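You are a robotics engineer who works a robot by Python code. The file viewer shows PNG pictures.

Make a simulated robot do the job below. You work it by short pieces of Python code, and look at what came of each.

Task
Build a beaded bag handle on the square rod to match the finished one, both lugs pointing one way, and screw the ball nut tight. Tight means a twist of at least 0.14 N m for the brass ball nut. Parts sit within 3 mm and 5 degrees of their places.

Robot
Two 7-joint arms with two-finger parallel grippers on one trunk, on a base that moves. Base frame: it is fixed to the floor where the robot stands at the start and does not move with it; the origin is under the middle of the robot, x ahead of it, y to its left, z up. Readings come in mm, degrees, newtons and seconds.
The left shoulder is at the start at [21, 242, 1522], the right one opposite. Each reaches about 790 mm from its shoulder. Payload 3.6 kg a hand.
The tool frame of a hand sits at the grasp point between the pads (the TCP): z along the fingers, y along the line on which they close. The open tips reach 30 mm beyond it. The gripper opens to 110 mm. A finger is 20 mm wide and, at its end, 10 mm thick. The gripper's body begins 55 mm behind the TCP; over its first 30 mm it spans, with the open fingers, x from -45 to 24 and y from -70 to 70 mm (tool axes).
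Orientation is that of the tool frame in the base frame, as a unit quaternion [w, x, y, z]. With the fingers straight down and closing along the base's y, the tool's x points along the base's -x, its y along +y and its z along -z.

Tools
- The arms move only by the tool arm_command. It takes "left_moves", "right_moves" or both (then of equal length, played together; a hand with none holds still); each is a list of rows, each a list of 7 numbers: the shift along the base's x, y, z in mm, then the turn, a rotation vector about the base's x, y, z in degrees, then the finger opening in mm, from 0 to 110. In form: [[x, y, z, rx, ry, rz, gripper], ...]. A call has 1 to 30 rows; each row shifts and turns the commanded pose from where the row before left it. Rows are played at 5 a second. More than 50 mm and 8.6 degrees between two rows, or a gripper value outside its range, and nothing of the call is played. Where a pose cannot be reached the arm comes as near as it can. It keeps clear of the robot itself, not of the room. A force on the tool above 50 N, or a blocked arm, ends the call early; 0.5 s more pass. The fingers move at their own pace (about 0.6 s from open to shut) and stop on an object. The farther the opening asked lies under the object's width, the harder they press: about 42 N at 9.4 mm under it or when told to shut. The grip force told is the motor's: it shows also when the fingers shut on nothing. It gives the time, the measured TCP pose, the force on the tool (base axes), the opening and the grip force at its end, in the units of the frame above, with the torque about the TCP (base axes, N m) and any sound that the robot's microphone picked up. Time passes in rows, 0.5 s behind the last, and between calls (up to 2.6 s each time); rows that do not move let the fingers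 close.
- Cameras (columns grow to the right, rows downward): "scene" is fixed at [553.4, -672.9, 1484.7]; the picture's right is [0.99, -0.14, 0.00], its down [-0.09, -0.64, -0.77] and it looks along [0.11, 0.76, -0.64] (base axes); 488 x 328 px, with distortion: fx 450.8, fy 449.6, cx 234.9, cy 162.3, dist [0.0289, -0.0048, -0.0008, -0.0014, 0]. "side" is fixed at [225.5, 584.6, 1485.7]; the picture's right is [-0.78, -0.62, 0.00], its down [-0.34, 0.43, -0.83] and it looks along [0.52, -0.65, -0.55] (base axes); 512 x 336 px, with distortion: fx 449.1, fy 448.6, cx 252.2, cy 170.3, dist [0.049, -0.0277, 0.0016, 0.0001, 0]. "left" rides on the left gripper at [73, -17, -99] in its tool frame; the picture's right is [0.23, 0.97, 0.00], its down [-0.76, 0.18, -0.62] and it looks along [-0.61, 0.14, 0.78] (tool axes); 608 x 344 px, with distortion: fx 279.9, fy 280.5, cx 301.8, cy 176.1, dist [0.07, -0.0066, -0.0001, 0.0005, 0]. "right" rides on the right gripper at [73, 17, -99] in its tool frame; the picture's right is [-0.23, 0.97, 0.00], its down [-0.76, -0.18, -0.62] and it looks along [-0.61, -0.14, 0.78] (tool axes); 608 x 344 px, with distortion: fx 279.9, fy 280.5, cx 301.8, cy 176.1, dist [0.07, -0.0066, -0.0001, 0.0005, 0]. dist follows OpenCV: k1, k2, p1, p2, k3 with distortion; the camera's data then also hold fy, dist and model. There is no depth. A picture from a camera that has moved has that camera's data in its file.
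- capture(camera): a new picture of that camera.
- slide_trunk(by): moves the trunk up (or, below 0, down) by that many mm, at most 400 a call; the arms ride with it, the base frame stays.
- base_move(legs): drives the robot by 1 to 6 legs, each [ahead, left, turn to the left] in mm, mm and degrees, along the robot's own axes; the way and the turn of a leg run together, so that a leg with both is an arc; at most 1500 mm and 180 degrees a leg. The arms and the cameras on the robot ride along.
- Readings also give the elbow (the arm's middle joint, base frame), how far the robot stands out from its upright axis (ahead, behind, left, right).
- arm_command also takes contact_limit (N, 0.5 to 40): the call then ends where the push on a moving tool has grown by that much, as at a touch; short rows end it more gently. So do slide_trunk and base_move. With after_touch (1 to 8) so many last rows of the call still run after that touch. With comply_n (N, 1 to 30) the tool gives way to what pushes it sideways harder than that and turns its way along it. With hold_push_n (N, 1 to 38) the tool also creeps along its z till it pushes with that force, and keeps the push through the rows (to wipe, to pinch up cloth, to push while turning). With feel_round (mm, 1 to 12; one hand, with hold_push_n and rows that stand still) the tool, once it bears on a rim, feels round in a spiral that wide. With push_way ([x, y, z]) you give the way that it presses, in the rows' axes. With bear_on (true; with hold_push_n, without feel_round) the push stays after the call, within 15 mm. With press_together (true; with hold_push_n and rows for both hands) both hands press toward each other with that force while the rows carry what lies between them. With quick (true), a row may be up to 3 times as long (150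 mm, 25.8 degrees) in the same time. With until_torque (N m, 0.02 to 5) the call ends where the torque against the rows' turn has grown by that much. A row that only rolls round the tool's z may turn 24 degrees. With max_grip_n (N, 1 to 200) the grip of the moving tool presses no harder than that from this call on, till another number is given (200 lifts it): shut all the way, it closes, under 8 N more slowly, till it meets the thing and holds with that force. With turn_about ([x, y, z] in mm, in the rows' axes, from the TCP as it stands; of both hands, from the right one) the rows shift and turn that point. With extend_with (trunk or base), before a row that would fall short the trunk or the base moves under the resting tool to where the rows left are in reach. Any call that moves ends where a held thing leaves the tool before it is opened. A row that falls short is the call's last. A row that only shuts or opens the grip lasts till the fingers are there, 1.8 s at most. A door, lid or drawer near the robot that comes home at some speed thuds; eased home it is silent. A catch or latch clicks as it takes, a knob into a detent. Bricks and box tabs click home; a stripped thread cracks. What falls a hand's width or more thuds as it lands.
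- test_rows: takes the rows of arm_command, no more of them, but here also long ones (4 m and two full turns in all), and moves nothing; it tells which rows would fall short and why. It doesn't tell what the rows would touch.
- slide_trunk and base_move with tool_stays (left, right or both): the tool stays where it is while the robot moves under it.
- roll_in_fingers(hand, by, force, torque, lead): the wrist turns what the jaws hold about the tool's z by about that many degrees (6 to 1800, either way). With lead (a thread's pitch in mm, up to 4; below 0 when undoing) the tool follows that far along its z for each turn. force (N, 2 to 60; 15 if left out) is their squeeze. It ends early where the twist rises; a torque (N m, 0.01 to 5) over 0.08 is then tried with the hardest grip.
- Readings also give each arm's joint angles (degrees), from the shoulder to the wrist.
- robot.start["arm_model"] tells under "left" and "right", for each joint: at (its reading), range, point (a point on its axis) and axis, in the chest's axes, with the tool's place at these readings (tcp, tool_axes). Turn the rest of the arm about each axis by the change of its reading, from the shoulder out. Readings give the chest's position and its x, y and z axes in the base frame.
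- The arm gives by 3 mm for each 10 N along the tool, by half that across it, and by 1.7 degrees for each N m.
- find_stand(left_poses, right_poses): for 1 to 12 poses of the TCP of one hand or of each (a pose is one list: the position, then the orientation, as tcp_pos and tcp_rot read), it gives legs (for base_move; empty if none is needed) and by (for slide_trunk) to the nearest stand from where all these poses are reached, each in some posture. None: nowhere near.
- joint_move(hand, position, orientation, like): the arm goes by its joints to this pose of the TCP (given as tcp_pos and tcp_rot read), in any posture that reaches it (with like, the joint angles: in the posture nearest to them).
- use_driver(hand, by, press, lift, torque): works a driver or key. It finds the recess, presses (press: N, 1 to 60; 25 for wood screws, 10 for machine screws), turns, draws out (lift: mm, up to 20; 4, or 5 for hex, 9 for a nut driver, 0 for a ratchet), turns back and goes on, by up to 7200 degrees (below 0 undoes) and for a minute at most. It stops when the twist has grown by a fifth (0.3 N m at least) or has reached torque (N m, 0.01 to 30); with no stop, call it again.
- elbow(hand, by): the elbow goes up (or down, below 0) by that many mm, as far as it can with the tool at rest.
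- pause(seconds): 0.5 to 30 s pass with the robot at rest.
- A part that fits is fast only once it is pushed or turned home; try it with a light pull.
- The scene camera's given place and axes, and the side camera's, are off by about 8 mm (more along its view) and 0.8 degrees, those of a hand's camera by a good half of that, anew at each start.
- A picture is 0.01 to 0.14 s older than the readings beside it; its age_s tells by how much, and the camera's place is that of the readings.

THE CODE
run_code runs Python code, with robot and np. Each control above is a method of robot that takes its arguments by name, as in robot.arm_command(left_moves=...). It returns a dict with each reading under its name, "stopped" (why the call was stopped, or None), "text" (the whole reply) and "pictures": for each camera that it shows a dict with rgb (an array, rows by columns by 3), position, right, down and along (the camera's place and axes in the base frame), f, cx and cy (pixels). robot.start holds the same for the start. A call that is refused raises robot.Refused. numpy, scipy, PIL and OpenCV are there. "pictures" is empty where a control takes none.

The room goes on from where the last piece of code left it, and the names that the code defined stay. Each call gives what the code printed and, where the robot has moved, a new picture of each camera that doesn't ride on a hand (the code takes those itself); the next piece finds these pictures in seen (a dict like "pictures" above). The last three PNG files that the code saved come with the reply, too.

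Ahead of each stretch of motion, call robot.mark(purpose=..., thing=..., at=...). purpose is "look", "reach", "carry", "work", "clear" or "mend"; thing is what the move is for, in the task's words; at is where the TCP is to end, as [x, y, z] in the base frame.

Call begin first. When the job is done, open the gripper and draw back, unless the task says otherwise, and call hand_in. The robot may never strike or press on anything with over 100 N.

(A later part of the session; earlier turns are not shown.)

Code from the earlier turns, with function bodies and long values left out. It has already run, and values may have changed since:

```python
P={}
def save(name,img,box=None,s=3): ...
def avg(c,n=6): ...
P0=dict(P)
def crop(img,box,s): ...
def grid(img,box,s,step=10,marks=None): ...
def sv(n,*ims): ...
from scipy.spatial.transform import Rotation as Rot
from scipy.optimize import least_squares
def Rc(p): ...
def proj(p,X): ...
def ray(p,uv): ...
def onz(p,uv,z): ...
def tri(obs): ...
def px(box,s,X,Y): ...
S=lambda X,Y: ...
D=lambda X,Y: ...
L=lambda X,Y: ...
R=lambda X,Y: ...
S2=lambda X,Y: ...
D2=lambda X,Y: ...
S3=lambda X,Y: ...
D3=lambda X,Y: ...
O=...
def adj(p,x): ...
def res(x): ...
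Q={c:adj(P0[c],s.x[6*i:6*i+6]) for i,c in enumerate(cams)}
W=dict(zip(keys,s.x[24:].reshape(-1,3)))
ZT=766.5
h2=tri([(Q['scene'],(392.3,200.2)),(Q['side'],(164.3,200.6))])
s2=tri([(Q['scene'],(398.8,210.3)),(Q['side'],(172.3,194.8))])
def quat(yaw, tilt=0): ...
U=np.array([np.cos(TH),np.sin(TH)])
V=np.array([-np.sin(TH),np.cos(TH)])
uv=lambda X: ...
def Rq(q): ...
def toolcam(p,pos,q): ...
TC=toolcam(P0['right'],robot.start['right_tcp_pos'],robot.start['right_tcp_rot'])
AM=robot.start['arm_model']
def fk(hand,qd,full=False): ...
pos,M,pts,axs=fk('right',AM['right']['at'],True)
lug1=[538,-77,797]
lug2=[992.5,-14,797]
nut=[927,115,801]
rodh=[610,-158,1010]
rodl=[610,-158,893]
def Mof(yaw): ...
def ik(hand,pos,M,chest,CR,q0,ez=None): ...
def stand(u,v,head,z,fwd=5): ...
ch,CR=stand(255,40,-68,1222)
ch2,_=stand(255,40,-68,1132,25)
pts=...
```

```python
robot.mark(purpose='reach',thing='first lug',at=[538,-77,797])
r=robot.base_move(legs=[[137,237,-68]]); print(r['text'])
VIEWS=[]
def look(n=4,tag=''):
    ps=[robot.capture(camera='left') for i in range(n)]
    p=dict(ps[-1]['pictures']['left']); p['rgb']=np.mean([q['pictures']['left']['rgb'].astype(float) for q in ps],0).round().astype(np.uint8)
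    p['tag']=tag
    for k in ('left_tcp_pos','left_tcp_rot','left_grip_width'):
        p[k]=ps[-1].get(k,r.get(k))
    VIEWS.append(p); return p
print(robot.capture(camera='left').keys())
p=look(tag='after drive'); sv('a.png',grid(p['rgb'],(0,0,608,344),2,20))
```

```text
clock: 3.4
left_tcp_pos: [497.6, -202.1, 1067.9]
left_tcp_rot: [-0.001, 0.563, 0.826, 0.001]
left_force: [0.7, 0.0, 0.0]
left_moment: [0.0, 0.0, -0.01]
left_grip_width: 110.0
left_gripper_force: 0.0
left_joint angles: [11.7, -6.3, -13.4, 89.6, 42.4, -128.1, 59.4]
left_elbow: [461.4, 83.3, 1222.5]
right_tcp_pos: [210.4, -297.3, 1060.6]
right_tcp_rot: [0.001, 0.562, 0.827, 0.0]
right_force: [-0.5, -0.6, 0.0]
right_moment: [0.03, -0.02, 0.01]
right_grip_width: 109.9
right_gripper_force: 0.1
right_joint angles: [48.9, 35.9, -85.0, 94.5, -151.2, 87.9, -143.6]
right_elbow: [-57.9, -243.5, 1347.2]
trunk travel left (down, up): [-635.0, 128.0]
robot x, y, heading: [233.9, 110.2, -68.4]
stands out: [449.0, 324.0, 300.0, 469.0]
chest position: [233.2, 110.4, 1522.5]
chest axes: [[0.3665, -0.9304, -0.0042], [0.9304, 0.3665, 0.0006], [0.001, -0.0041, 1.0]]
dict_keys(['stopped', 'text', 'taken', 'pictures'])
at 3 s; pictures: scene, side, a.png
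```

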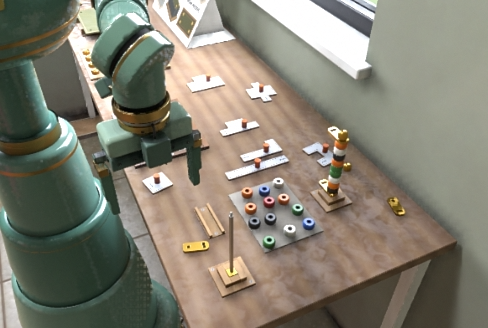

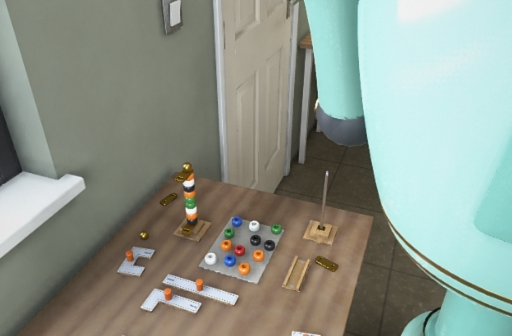

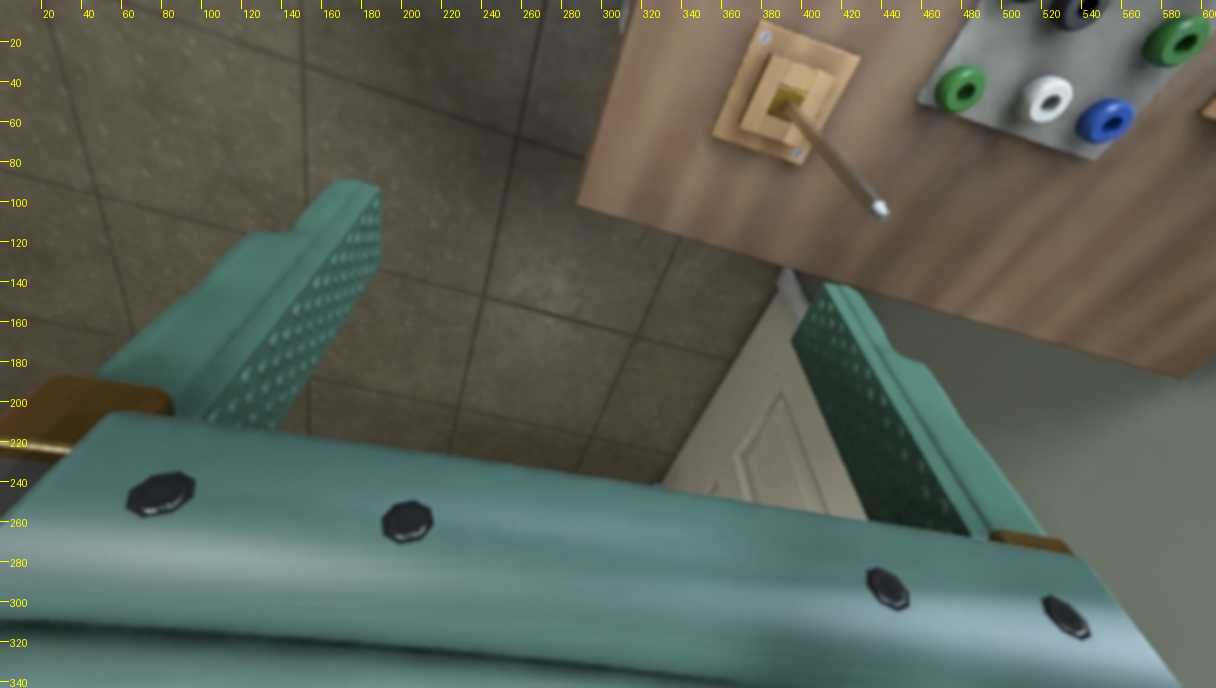

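```python
def atv(c,p,v):
    d=ray(Q[c],p); o=Q[c]['position']; t=(v-o[:2]@V)/(d[:2]@V); X=o+t*d; return uv(X),X[2].round()
for p,v in [((70,20),37),((55,100),37),((70,130),37),((102,175),-20),((130,250),-80),((178,305),-160)]: print(p,atv('scene',p,v))
for p,v in [((360,100),37),((380,220),37),((441,295),37),((405,335),0)]: print(p,atv('side',p,v))
sv('a.png',grid(seen['scene']['rgb'],(0,0,260,328),4,20))
```

```text
(70, 20) (array([389.,  37.]), np.float64(1159.0))
(55, 100) (array([324.,  37.]), np.float64(1008.0))
(70, 130) (array([335.,  37.]), np.float64(932.0))
(102, 175) (array([371., -20.]), np.float64(839.0))
(130, 250) (array([387., -80.]), np.float64(645.0))
(178, 305) (array([ 463., -160.]), np.float64(478.0))
(360, 100) (array([445.,  37.]), np.float64(1285.0))
(380, 220) (array([400.,  37.]), np.float64(1132.0))
(441, 295) (array([310.,  37.]), np.float64(1037.0))
(405, 335) (array([333.,   0.]), np.float64(899.0))
at 3 s; pictures: a.png
```

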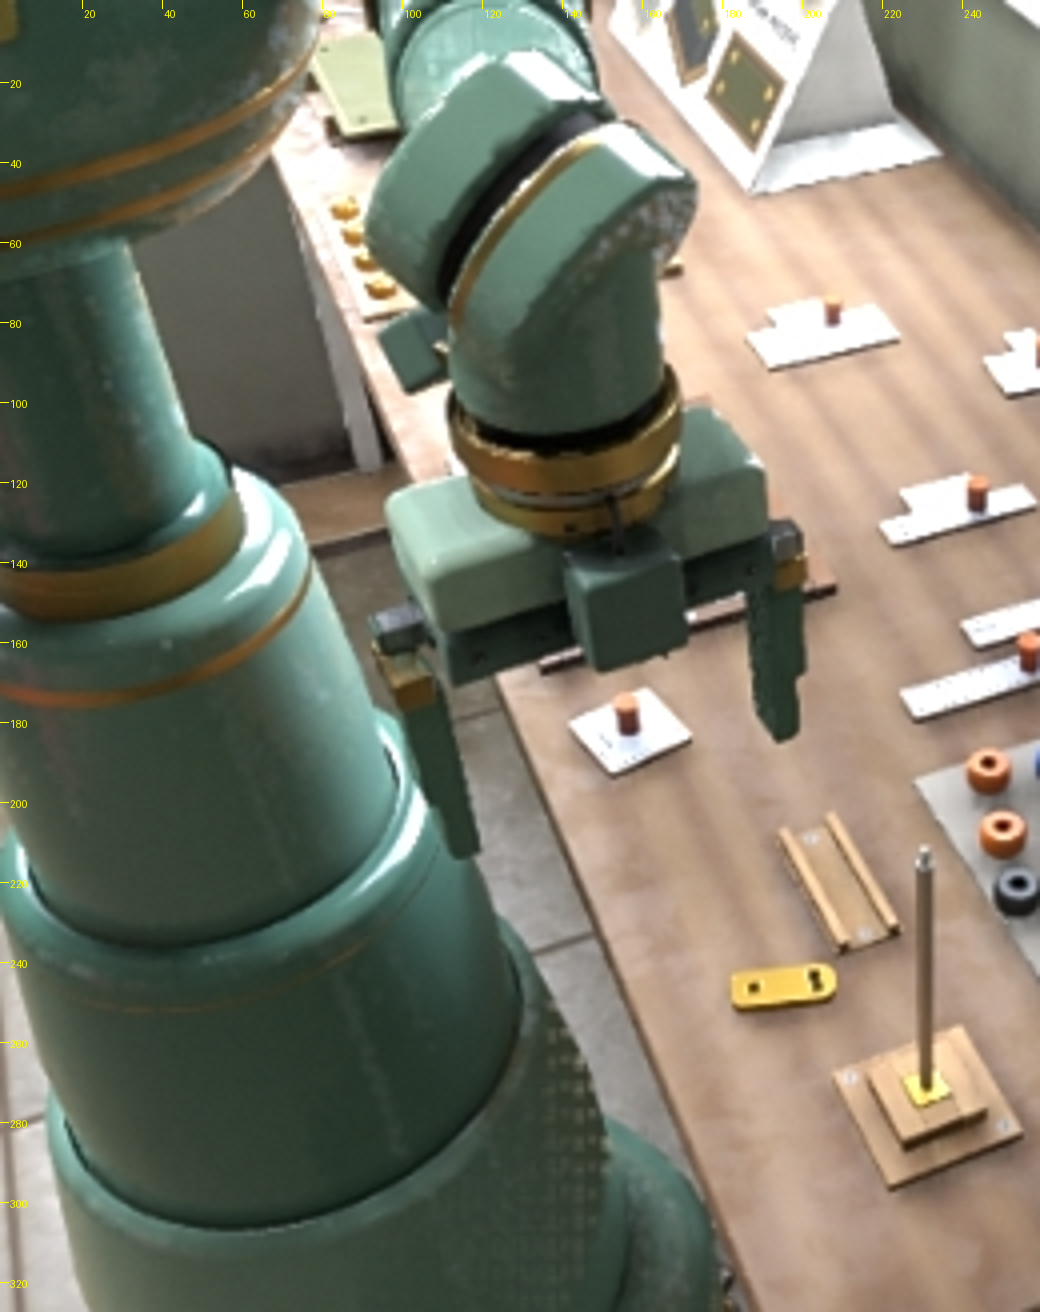

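```python
r=robot.slide_trunk(by=-300,tool_stays='left'); print(r['text'])
p=look(tag='after trunk'); sv('a.png',grid(p['rgb'],(340,0,608,140),5,10))
```

```text
clock: 3.8
left_tcp_pos: [498.8, -201.3, 1067.9]
left_tcp_rot: [0.0, 0.563, 0.826, 0.001]
left_force: [0.6, -0.1, -0.5]
left_moment: [-0.02, 0.0, -0.02]
left_grip_width: 110.0
left_gripper_force: 0.1
left_joint angles: [11.7, -6.3, -13.4, 89.6, 42.4, -128.1, 59.4]
left_elbow: [461.0, 85.3, 1226.0]
left hand out of reach, approached as far as the arm can: row 1
right_tcp_pos: [211.0, -297.6, 1060.2]
right_tcp_rot: [0.001, 0.562, 0.827, 0.0]
right_force: [-0.3, -1.4, 0.0]
right_moment: [-0.03, -0.04, 0.02]
right_grip_width: 109.9
right_gripper_force: 0.1
right_joint angles: [48.9, 35.9, -85.0, 94.4, -151.2, 87.9, -143.6]
right_elbow: [-57.9, -243.5, 1347.2]
trunk travel left (down, up): [-635.0, 128.0]
robot x, y, heading: [233.8, 110.2, -68.4]
stands out: [448.0, 324.0, 300.0, 469.0]
chest position: [233.6, 110.7, 1522.5]
chest axes: [[0.3672, -0.9301, -0.0041], [0.9301, 0.3672, 0.0002], [0.0014, -0.0039, 1.0]]
at 4 s; pictures: scene, side, a.png
```

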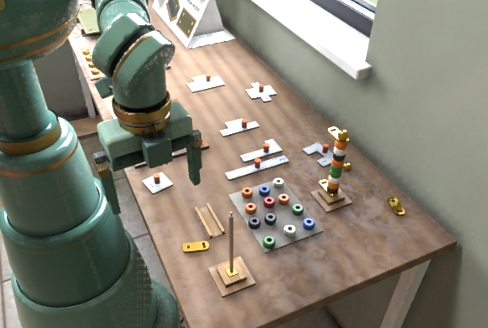

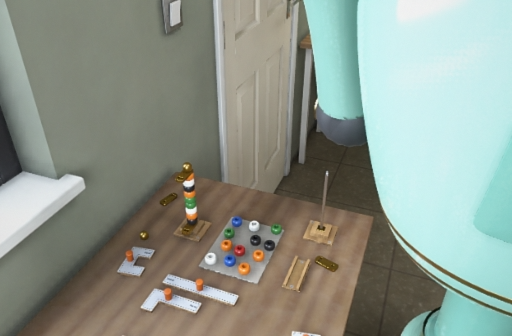

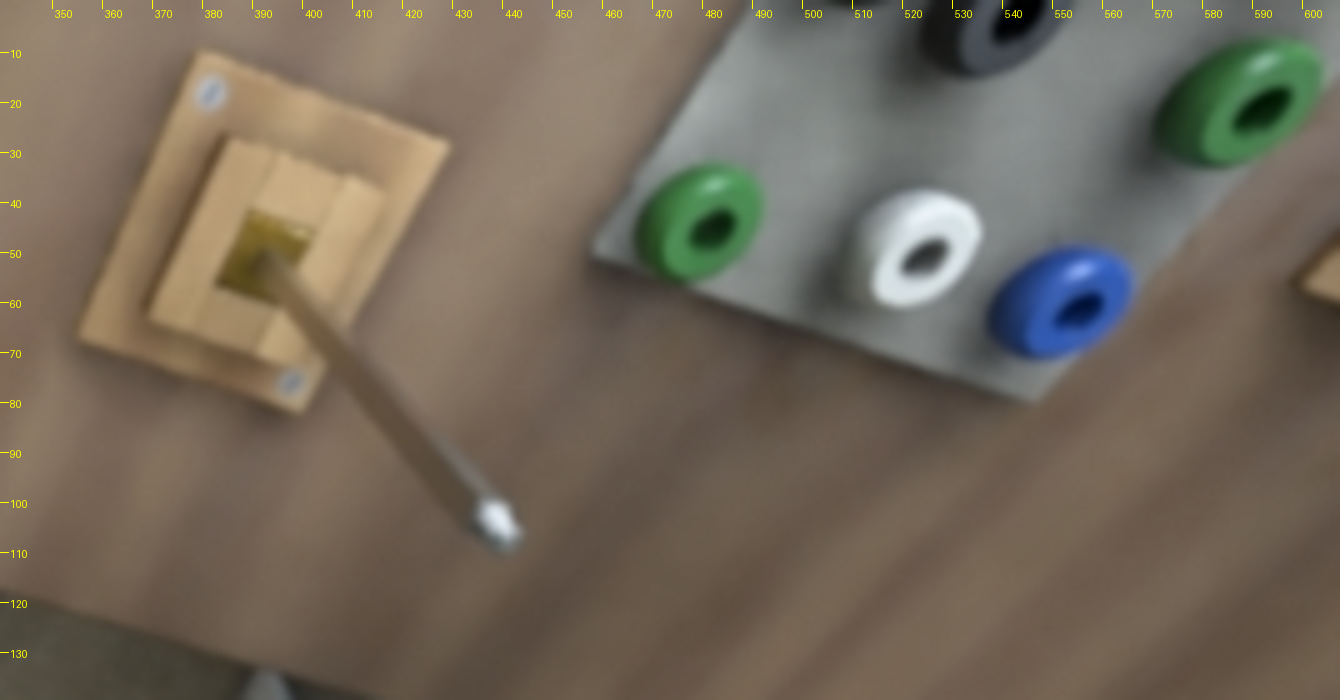

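```python
print(r['stopped'])
for rows in [[[0,0,10,0,0,0,110]],[[0,0,50,0,0,0,110]]*6,[[0,0,50,0,0,-8,110]]*6,[[7,20,30,0,0,-8.5,110]]*10,[[0,0,-50,0,0,0,110]]*2]:
    print(rows[0],len(rows),robot.test_rows(left_moves=rows)['text'])
```

```text
None
[0, 0, 10, 0, 0, 0, 110] 1 every row is in reach
[0, 0, 50, 0, 0, 0, 110] 6 every row is in reach
[0, 0, 50, 0, 0, -8, 110] 6 every row is in reach
[7, 20, 30, 0, 0, -8.5, 110] 10 left hand would fall short: row 9, 10 (row 9: joint 4 at its end (1 is at the shoulder); short by 37.0 mm and 9.0 degrees; the last pose is in reach with the trunk moved by -100.0 mm; with extend_with the robot looks for a place from which the rows are in reach)
[0, 0, -50, 0, 0, 0, 110] 2 every row is in reach
at 4 s; pictures: scene, side
```

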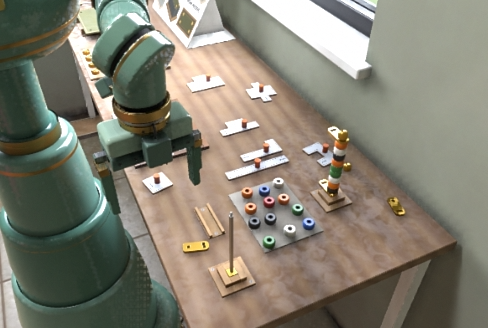

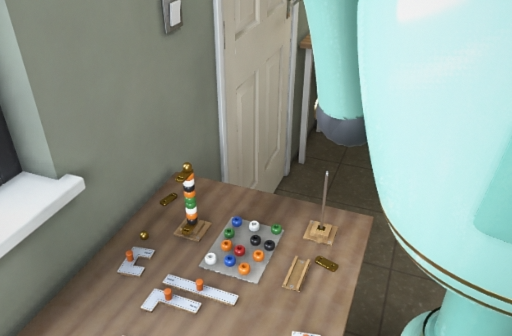

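```python
def cur(): return np.array(r['left_tcp_pos']),Rq(r['left_tcp_rot']),r['left_grip_width']
def yawof(M): return np.degrees(np.arctan2(M[1,0],M[0,0]))
def mkrows(way,M1=None,g=None,dyaw=None,step=40,rot=8,g0=None,gfrac=(0,1),rfrac=(0,1),p0=None,M0=None,smooth=0):
    """way: list of TCP points; M1 final orientation; dyaw optional explicit yaw change; grip goes g0->g"""
    pc,Mc,gc=cur()
    if p0 is None:p0=pc
    if M0 is None:M0=Mc
    if g0 is None:g0=g
    pts=np.array([p0]+[np.array(w,float) for w in way])
    for _ in range(smooth):
        n=[pts[0]]
        for i in range(1,len(pts)-1):
            a,b,c=pts[i-1],pts[i],pts[i+1]; la=np.linalg.norm(b-a); lc=np.linalg.norm(c-b); k=min(.3*la,.3*lc,35)
            n+=[b+(a-b)*k/max(la,1e-6),b+(c-b)*k/max(lc,1e-6)]
        pts=np.array(n+[pts[-1]])
    s=np.r_[0,np.cumsum(np.linalg.norm(np.diff(pts,axis=0),axis=1))]
    if M1 is None: M1=M0
    if dyaw is None: dyaw=(yawof(M1)-yawof(M0)+180)%360-180
    rest=Rot.from_matrix(M1@M0.T@Rot.from_euler('z',-dyaw,degrees=True).as_matrix()).as_rotvec()
    ang=abs(dyaw)+np.degrees(np.linalg.norm(rest))
    n=int(max(1,np.ceil(s[-1]/step),np.ceil(ang/rot/(rfrac[1]-rfrac[0]))))
    rows=[];pp=pts[0];Mp=M0
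    for i in range(1,n+1):
        t=i/n; p=np.array([np.interp(t*s[-1],s,pts[:,k]) for k in range(3)])
        tr=np.clip((t-rfrac[0])/(rfrac[1]-rfrac[0]),0,1); tg=np.clip((t-gfrac[0])/(gfrac[1]-gfrac[0]),0,1)
        M=Rot.from_rotvec(rest*tr).as_matrix()@Rot.from_euler('z',dyaw*tr,degrees=True).as_matrix()@M0
        rows.append([float(x) for x in np.r_[p-pp,np.degrees(Rot.from_matrix(M@Mp.T).as_rotvec()),g0+(g-g0)*tg]]); pp=p;Mp=M
    return rows
def show():
    p,M,g=cur(); e=np.array(r['left_elbow'])
    print('t',r['clock'],'tcp',p,'yaw %.2f'%yawof(M),'z-axis',M[:2,2].round(4),'F',r['left_force'],'M',r['left_moment'],'w',g,'gf',r['left_gripper_force'],'\n q',r['left_joint angles'],'elbow',uv(e),e[2],'chest',r['chest position'],'stopped',r['stopped'])
    known=('clock','left_','right_','trunk travel','robot x','stands out','chest ')
    for l in r['text'].split('\n'):
        if not l.startswith(known): print('  >>',l)
def go(rows,test=True,**kw):
    global r
    if test:
        t=robot.test_rows(left_moves=rows)['text']
        if 'every row is in reach' not in t: print('NOT RUN:',t); return False
    r=robot.arm_command(left_moves=rows,**kw); show(); return True
robot.mark(purpose='reach',thing='first lug',at=[538,-77,797])
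go(mkrows([[538,-77,1060]],Mof(0),g=44,g0=110))
p=look(tag='over lug1 high'); sv('a.png',grid(p['rgb'],(0,0,608,344),2,20))
```

```text
t 7.1 tcp [ 538.2  -76.5 1059.5] yaw -0.23 z-axis [-0.002 -0.002] F [-0.4, 0.0, -0.5] M [-0.01, 0.01, 0.02] w 43.7 gf 0.1 
 q [2.0, 30.2, -32.7, 112.4, 65.9, -117.8, -33.2] elbow [643.  16.] 1245.8 chest [234.8, 111.8, 1521.7] stopped None
  >> left joints allow a turn about the tool's z of: [150.0, -130.0]
at 7 s; pictures: scene, side, a.png
```

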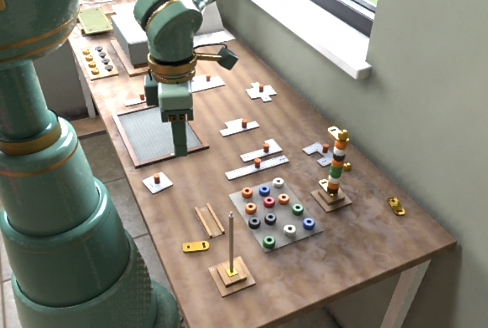

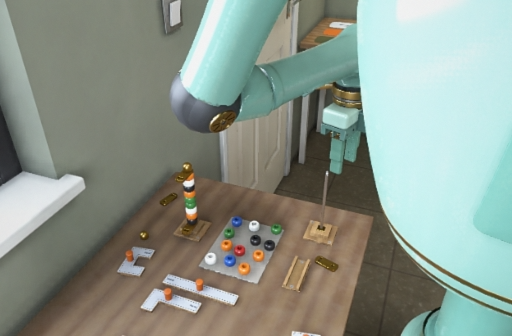

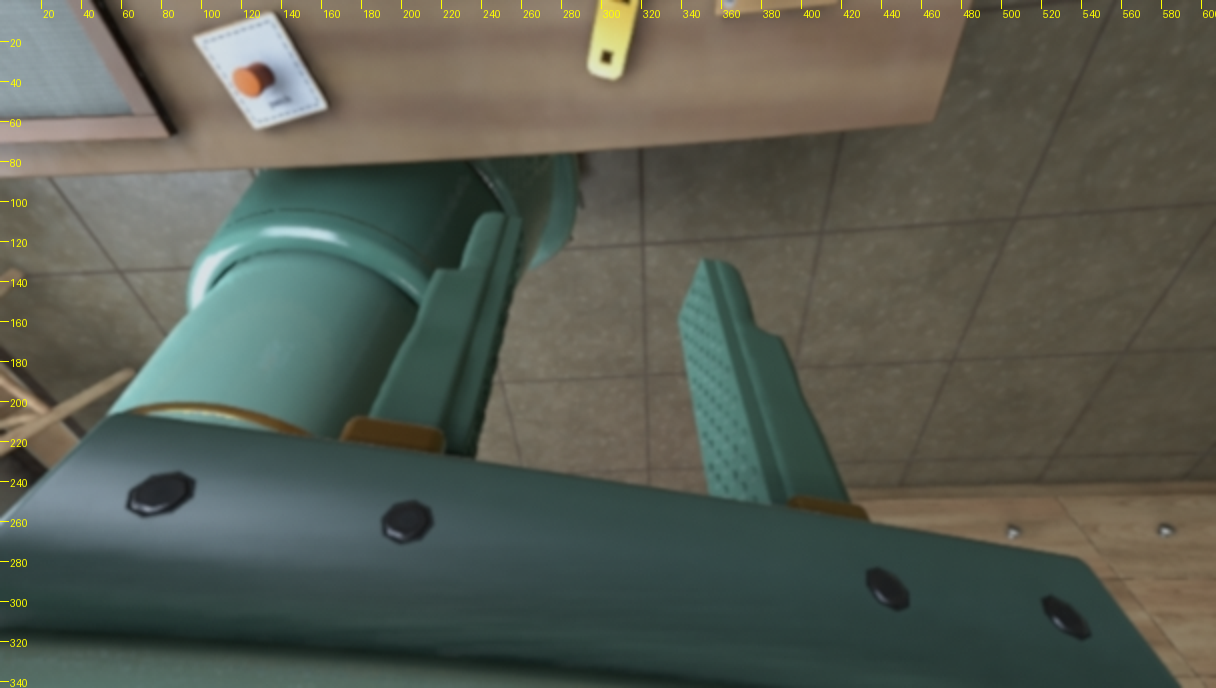

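```python
r=robot.slide_trunk(by=-200); show(); print(r['chest axes'],r['right_tcp_pos'])
p=look(6,tag='over lug1 860'); sv('a.png',grid(p['rgb'],(0,0,608,344),2,20)); sv('b.png',grid(p['rgb'],(230,0,390,170),7,10))
```

```text
t 10.1 tcp [537.2 -77.4 859.1] yaw 0.00 z-axis [ 0.    -0.002] F [-0.1, 0.6, 0.1] M [0.0, 0.0, -0.01] w 43.7 gf 0.1 
 q [17.2, 44.0, -54.6, 115.6, 68.8, -104.0, -22.7] elbow [707. -37.] 1092.9 chest [240.7, 94.9, 1322.3] stopped None
[[0.3667, -0.9288, -0.0534], [0.9301, 0.3672, 0.0], [0.0196, -0.0497, 0.9986]] [211.0, -297.3, 860.2]
at 10 s; pictures: scene, side, a.png, b.png
```

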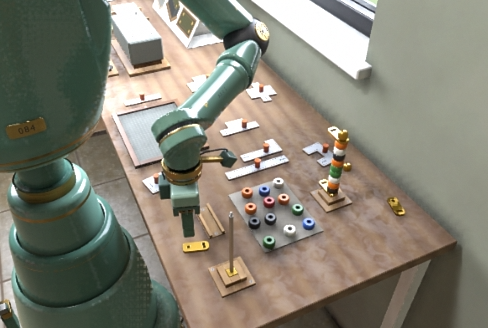

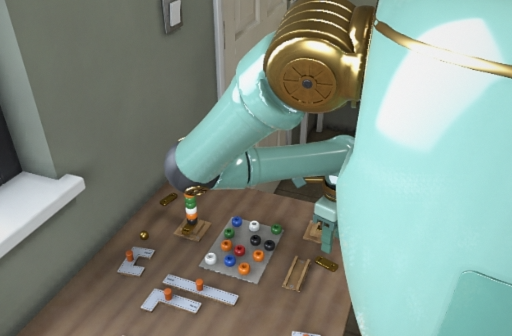

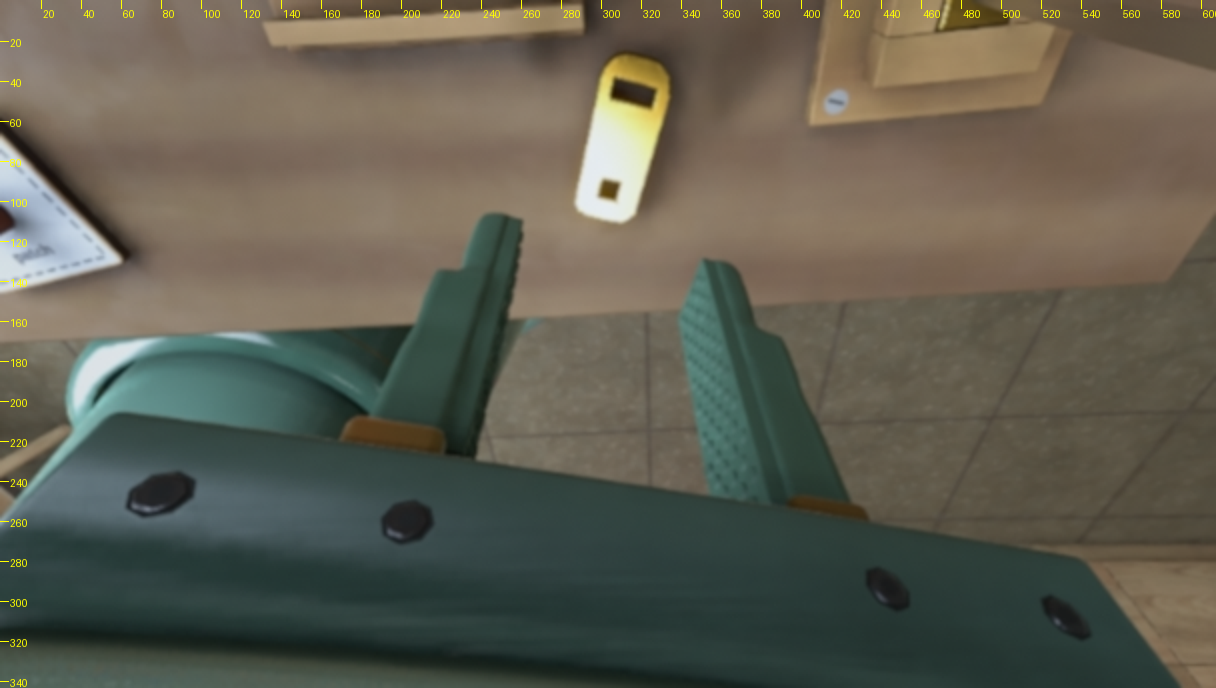

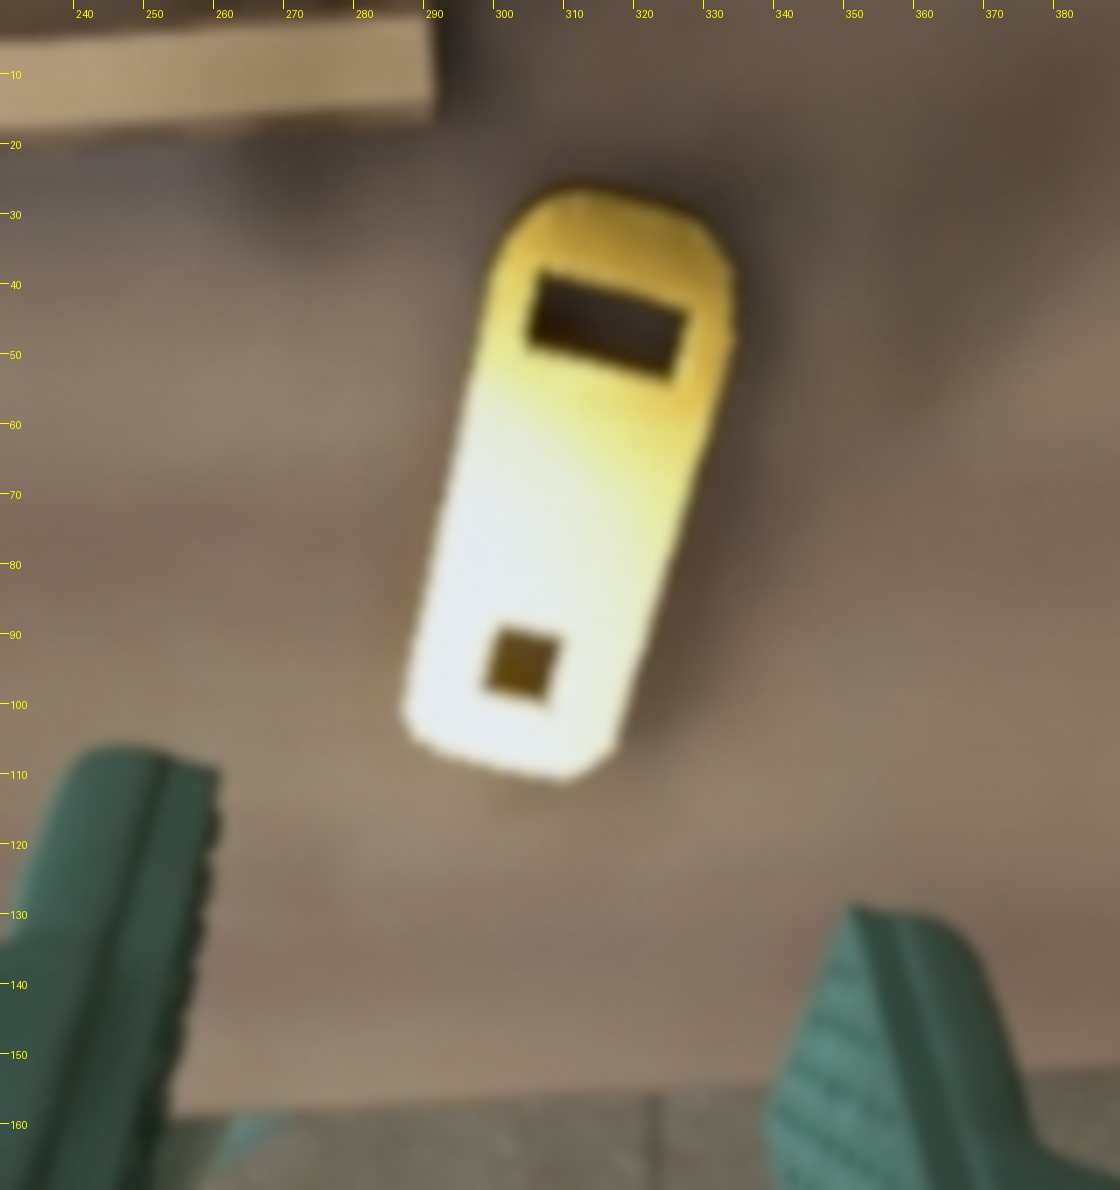

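```python
v=VIEWS[1]['rgb']
sv('a.png',grid(v,(160,80,205,140),12,5),grid(v,(385,130,440,190),12,5))
sv('b.png',grid(VIEWS[2]['rgb'],(285,0,385,45),12,5))
sv('c.png',grid(VIEWS[3]['rgb'],(395,0,545,70),9,5))
for v in VIEWS:
    t=toolcam(v,np.array(v['left_tcp_pos']),v['left_tcp_rot']); print(v['tag'],t['position'].round(2),np.array(t['along']).round(4),np.array(t['right']).round(4))
```

```text
after drive [ 73.82 -16.51 -97.8 ] [-0.6092  0.1415  0.7804] [2.264e-01 9.740e-01 1.000e-04]
after trunk [ 71.67 -16.   -97.45] [-0.6073  0.1421  0.7817] [0.23   0.9733 0.0018]
over lug1 high [ 74.94 -16.11 -95.98] [-0.6062  0.1415  0.7827] [ 2.269e-01  9.740e-01 -3.000e-04]
over lug1 860 [ 75.4  -17.4  -98.54] [-0.608   0.142   0.7811] [2.277e-01 9.737e-01 2.000e-04]
at 10 s; pictures: a.png, b.png, c.png
```

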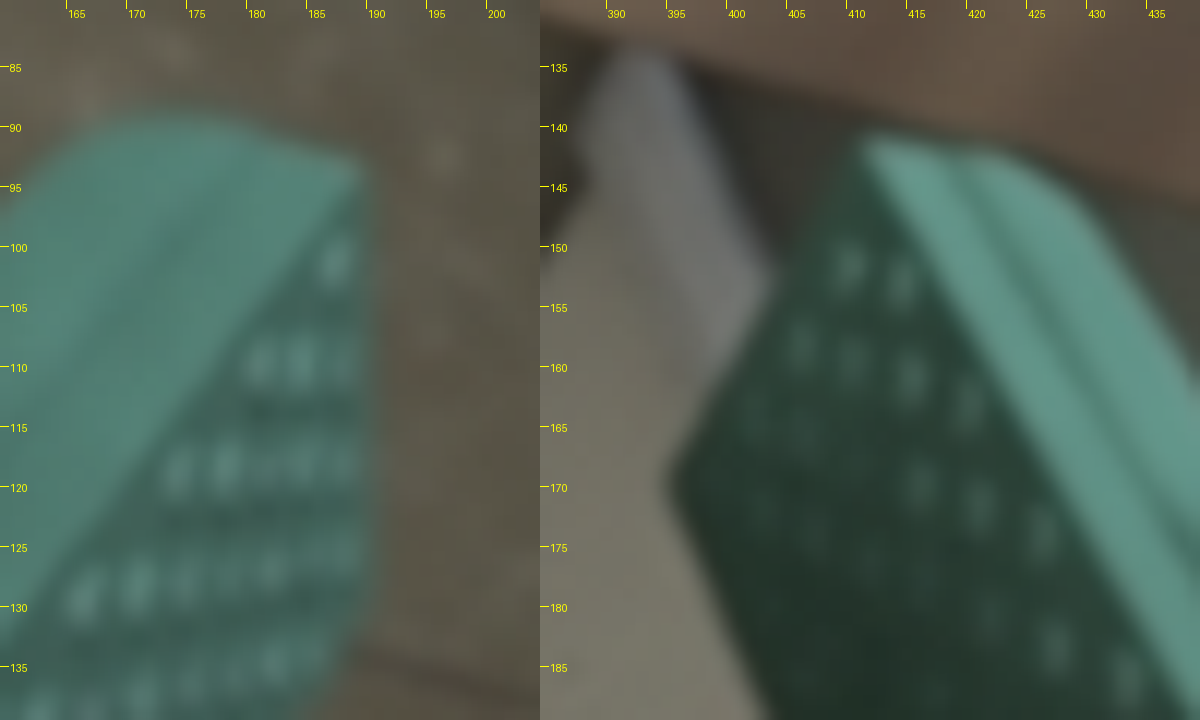

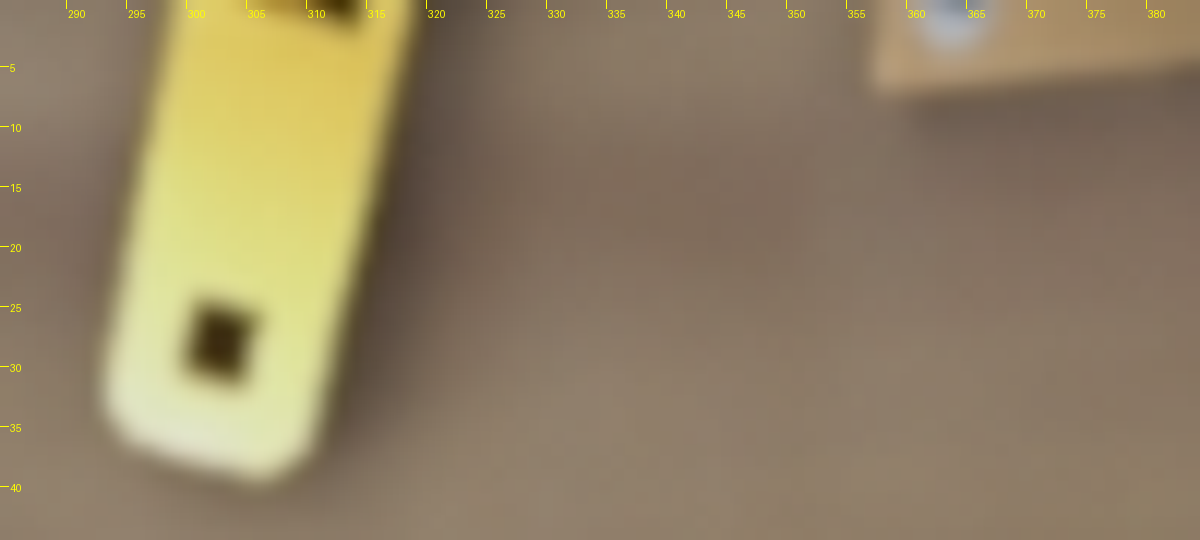

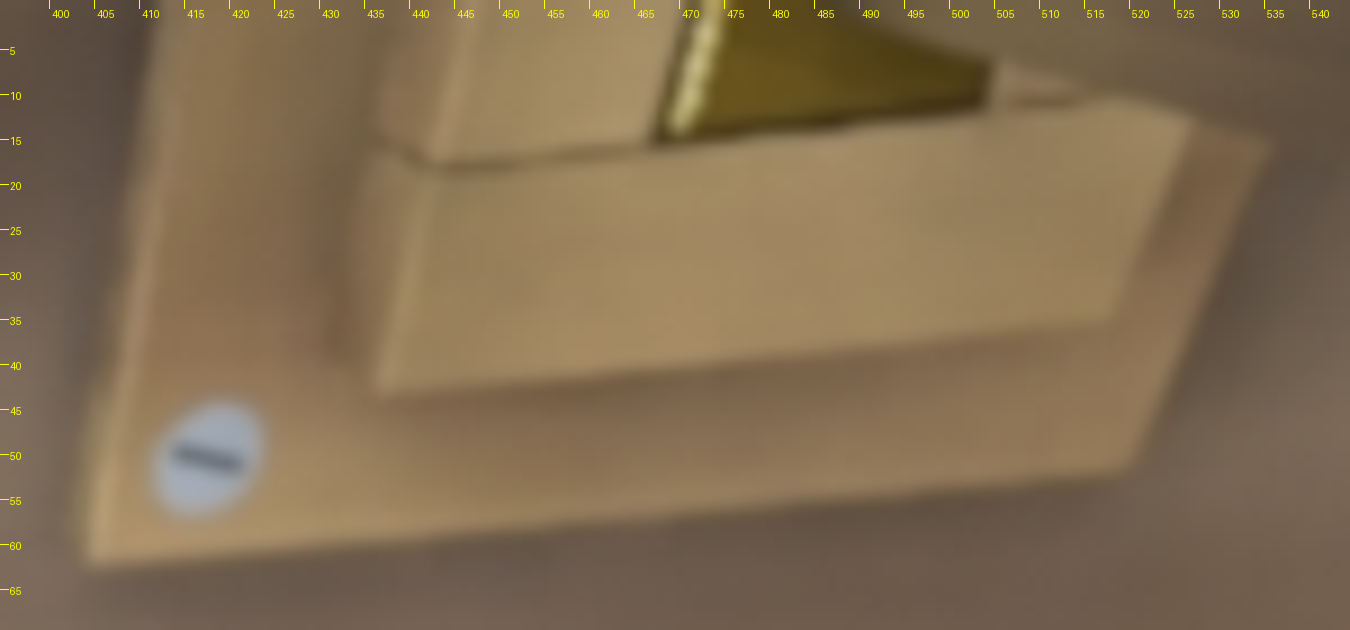

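```python
for i in range(3):
    c=robot.capture(camera='left'); print(c['pictures']['left']['position'],c['pictures']['left']['along'],c['taken'])
print(c['text'])
r=robot.pause(seconds=0.5); show(); print(r['left_tcp_rot'])
c=robot.capture(camera='left'); pp=c['pictures']['left']; print(pp['position'],pp['along'])
print(toolcam(pp,np.array(r['left_tcp_pos']),r['left_tcp_rot'])['position'])
print(toolcam(P0['left'],np.array(robot.start['left_tcp_pos']),robot.start['left_tcp_rot'])['position'])
```

```text
[612.6 -59.8 957.6] [-0.608  -0.1436 -0.7808] 
[612.6 -59.8 957.6] [-0.608  -0.1436 -0.7808] 
[612.6 -59.8 957.6] [-0.608  -0.1436 -0.7808] 
taken
t 10.6 tcp [537.3 -77.6 858.7] yaw -0.00 z-axis [-0.002 -0.002] F [0.9, 0.0, 0.0] M [0.0, 0.02, -0.01] w 43.7 gf 0.0 
 q [17.2, 44.0, -54.6, 115.5, 68.8, -104.0, -22.8] elbow [707. -37.] 1092.9 chest [240.9, 94.5, 1322.2] stopped None
[0.001, 1.0, 0.0, -0.001]
[612.8 -60.  957.2] [-0.6083 -0.1429 -0.7807]
[ 75.30281419 -17.40281419 -98.68580563]
[ 71.8998564  -16.6        -99.85640014]
at 11 s; pictures: scene, side
```

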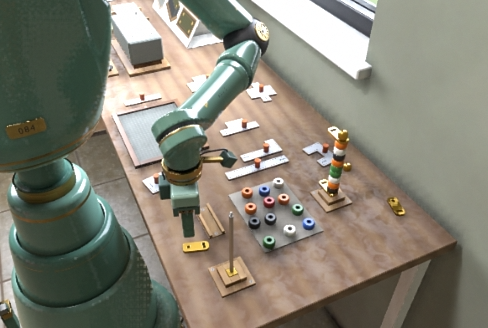

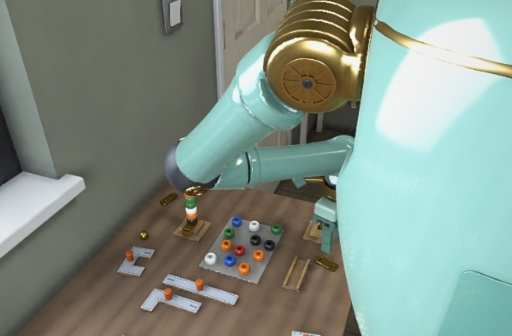

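```python
al=np.array([-0.6073,0.1420,0.7817]); al/=np.linalg.norm(al); rt=np.array([0.2277,0.9737,0.]); rt-=al*(al@rt); rt/=np.linalg.norm(rt)
TC0=dict(P0['left']); TC0.pop('rgb'); TC0.update(position=np.array([73,-17,-99.]),right=rt,down=np.cross(al,rt),along=al)
v0=dict(P0['left']); v0.update(left_tcp_pos=robot.start['left_tcp_pos'],left_tcp_rot=robot.start['left_tcp_rot'],left_grip_width=110,tag='start')
VIEWS.append(v0)   # index 4
def viewpose(v):
    M=Rc(v).T@Rc(TC0)   # tool axes from the camera's axes
    M2=Rq(v['left_tcp_rot']); M=Rot.from_rotvec(.5*Rot.from_matrix(M2@M.T).as_rotvec()).as_matrix()@M
    p=.85*np.array(v['left_tcp_pos'])+.15*(np.array(v['position'])-M@TC0['position']); return p,M
def worldcam(tc,p,M):
    q=dict(tc); q['position']=p+M@tc['position']
    for k in('right','down','along'): q[k]=M@tc[k]
    return q
OBS=[]
for k,o in O.items():
    for c,u_ in o.items():
        if c=='left': OBS.append((4,k,u_,.4))
        elif c in('scene','side'): OBS.append((c,k,u_,.35))
A=lambda X,Y:px((340,0),5,X,Y)
OBS+=[(1,'scr1',A(210,92),.3),(1,'scr2',A(292,383),.3),(1,'g2',A(712,229),.5),(1,'w2',A(925,258),.5),(1,'b2',A(1079,310),.5),(1,'g1',A(1262,108),.5),(1,'matB',A(590,253),.6),(1,'matC',A(1037,403),.6),(1,'tip',A(506,536),.7),
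 (1,'pl1',A(199,47),.5),(1,'pl2',A(77,337),.5),(2,'pl1',(357,7.6),.5),(3,'pl1',(404,62.3),.5),(3,'pl2',(520,51.7),.6),(4,'pl1',L(348,151),.6),(4,'pl2',L(50,166),.7),
 (2,'lug1h',(302.7,28.0),.25),(3,'lug1h',px((230,0),7,523,664),.25),(3,'lug1s',px((230,0),7,608,326),.3),(3,'scr1',(417.6,50.4),.3)]
FING=[(110,-1,1,(190.3,92.7)),(110,-1,-1,(190.8,129.5)),(110,1,1,(411,140.4)),(110,1,-1,(394.6,169.4)),(43.7,-1,1,(260.7,109.2)),(43.7,1,1,(350.3,128.5)),(43.7,1,-1,(338.5,158.3))]
PRI=[]  # (name,axis,value,sigma)
def bundle(verbose=True):
    global TC,W,Q,VP
    vs=sorted({o[0] for o in OBS if not isinstance(o[0],str)}); ks=sorted({o[1] for o in OBS})
    base={i:viewpose(VIEWS[i]) for i in vs}
    X0=[]
    for k in ks:
        if k in W: X0.append(W[k])
        else:
            ob=[((Q[o[0]] if isinstance(o[0],str) else worldcam(TC0,*base[o[0]])),o[2]) for o in OBS if o[1]==k]
            X0.append(tri(ob) if len(ob)>1 else onz(ob[0][0],ob[0][1],785))
    nv=len(vs); ki={k:i for i,k in enumerate(ks)}
    grp={c:[o for o in OBS if o[0]==c] for c in ['scene','side']+vs}
    def unpack(x):
        tc=adj(TC0,x[:6]); C={'scene':adj(P0['scene'],x[6:12]),'side':adj(P0['side'],x[12:18])}; vp={}
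        for j,i in enumerate(vs):
            d=x[21+6*j:27+6*j]; vp[i]=(base[i][0]+d[:3],Rot.from_rotvec(np.radians(d[3:])).as_matrix()@base[i][1]); C[i]=worldcam(tc,*vp[i])
        return tc,C,vp,x[21+6*nv:].reshape(-1,3)
    def f(x):
        tc,C,vp,X=unpack(x); rr=[]
        for c,g in grp.items():
            if g: rr.append(((np.atleast_2d(proj(C[c],X[[ki[o[1]] for o in g]]))-np.array([o[2] for o in g]))/np.array([o[3] for o in g])[:,None]).ravel())
        F=np.array([[sx*(10+x[18]),sy*(w/2+x[19]),30+x[20]] for w,sy,sx,_ in FING]); rr.append(((proj(tc,F)-np.array([q[3] for q in FING]))/.5).ravel())
        rr+=[x[:3]/2.7,x[3:6]/.35,x[6:9]/5,x[9:12]/.5,x[12:15]/5,x[15:18]/.5,x[18:21]/.4]
        d=x[21:21+6*nv].reshape(-1,6); rr+=[(d[:,:3]/.5).ravel(),(d[:,3:]/.08).ravel()]
        rr.append(np.array([(X[ki[k],a]-val)/sg for k,a,val,sg in PRI if k in ki]))
        return np.concatenate(rr)
    s=least_squares(f,np.r_[np.zeros(21+6*nv),np.ravel(X0)],loss='soft_l1',f_scale=1.5,x_scale='jac')
    TC,C,VP,X=unpack(s.x); Q['scene'],Q['side']=C['scene'],C['side']; W.update(dict(zip(ks,X)))
    if verbose:
        print('mount',s.x[:6].round(2),'fing',s.x[18:21].round(2),'rms',np.sqrt(np.mean(s.fun**2)).round(2)); print(s.x[21:21+6*nv].reshape(-1,6).round(2))
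        for o in OBS:
            e=proj(C[o[0]],W[o[1]])-o[2]
            if np.abs(e).max()>2.5*o[3]: print('  big',o[0],o[1],e.round(1))
    return C
C=bundle()
for k in ['scr1','scr2','scr3','scr4','pl1','pl2','tip','lug1h','lug1s','matA','matB','matC','k1','g2','o1']: print(k,W[k].round(1))
B=lambda X,Y:px((230,0),7,X,Y)
zt=W['lug1h'][2]
pts=onz(C[3],[B(500,625),B(565,637),B(548,705),B(482,689),B(541,268),B(691,312),B(671,385),B(526,348),B(487,300),B(404,690),B(734,345),B(620,730),B(510,773),B(640,199)],zt); print(pts.round(1))
```

```text
mount [ 0.23 -0.43  2.54 -0.02 -0.42 -0.1 ] fing [-0.28  0.85 -0.02] rms 0.47
[[-0.06  0.13 -0.16  0.01  0.05  0.05]
 [-0.11 -0.4   0.05 -0.05  0.01  0.  ]
 [ 0.03  0.33  0.01  0.01 -0.    0.  ]
 [ 0.2  -0.07  0.05 -0.01 -0.04 -0.02]]
  big 4 scr2 [-0.2 -1. ]
scr1 [ 576.7 -142.1  766.4]
scr2 [ 646.8 -179.   766.9]
scr3 [570.5  23.1 764.4]
scr4 [592.9 -49.7 764.2]
pl1 [ 568.1 -137.4  765.1]
pl2 [ 588.6 -203.5  766. ]
tip [ 611.6 -160.   941.4]
lug1h [533.5 -79.4 766.1]
lug1s [565.4 -79.5 766.5]
matA [632.6  62.2 763.1]
matB [ 686.3 -113.3  764.2]
matC [819.7 -72.2 764.4]
k1 [676.3 -39.6 780.4]
g2 [697.1 -95.1 780.4]
o1 [674.8  53.7 780.7]
[[536.8 -76.3 766.1]
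 [537.1 -82.9 766.1]
 [529.9 -82.9 766.1]
 [530.  -76.  766.1]
 [568.5 -72.6 766.1]
 [568.1 -86.5 766.1]
 [561.9 -86.5 766.1]
 [561.9 -72.8 766.1]
 [564.9 -68.6 766.1]
 [528.1 -68.4 766.1]
 [566.4 -91.  766.1]
 [528.9 -90.8 766.1]
 [521.8 -80.9 766.1]
 [575.5 -79.6 766.1]]
at 11 s; pictures: none, as the robot has not moved
```

```python
go(mkrows([[540,-79.3,808]],Mof(0),g=36,g0=44,step=26))
p=look(6,tag='over lug1 808'); sv('a.png',grid(p['rgb'],(0,0,608,344),2,20)); sv('b.png',grid(p['rgb'],(240,30,380,180),8,10)); sv('c.png',grid(p['rgb'],(420,60,600,150),7,10))
```

```text
t 11.4 tcp [542.1 -79.1 808.2] yaw 0.00 z-axis [0. 0.] F [-0.2, -0.5, 0.7] M [0.0, 0.03, 0.0] w 35.8 gf 0.0 
 q [15.5, 40.4, -56.0, 105.1, 61.3, -94.1, -30.8] elbow [690. -35.] 1077.3 chest [240.9, 94.5, 1322.2] stopped None
  >> left joints allow a turn about the tool's z of: [150.0, -230.0]
at 11 s; pictures: scene, side, a.png, b.png, c.png
```

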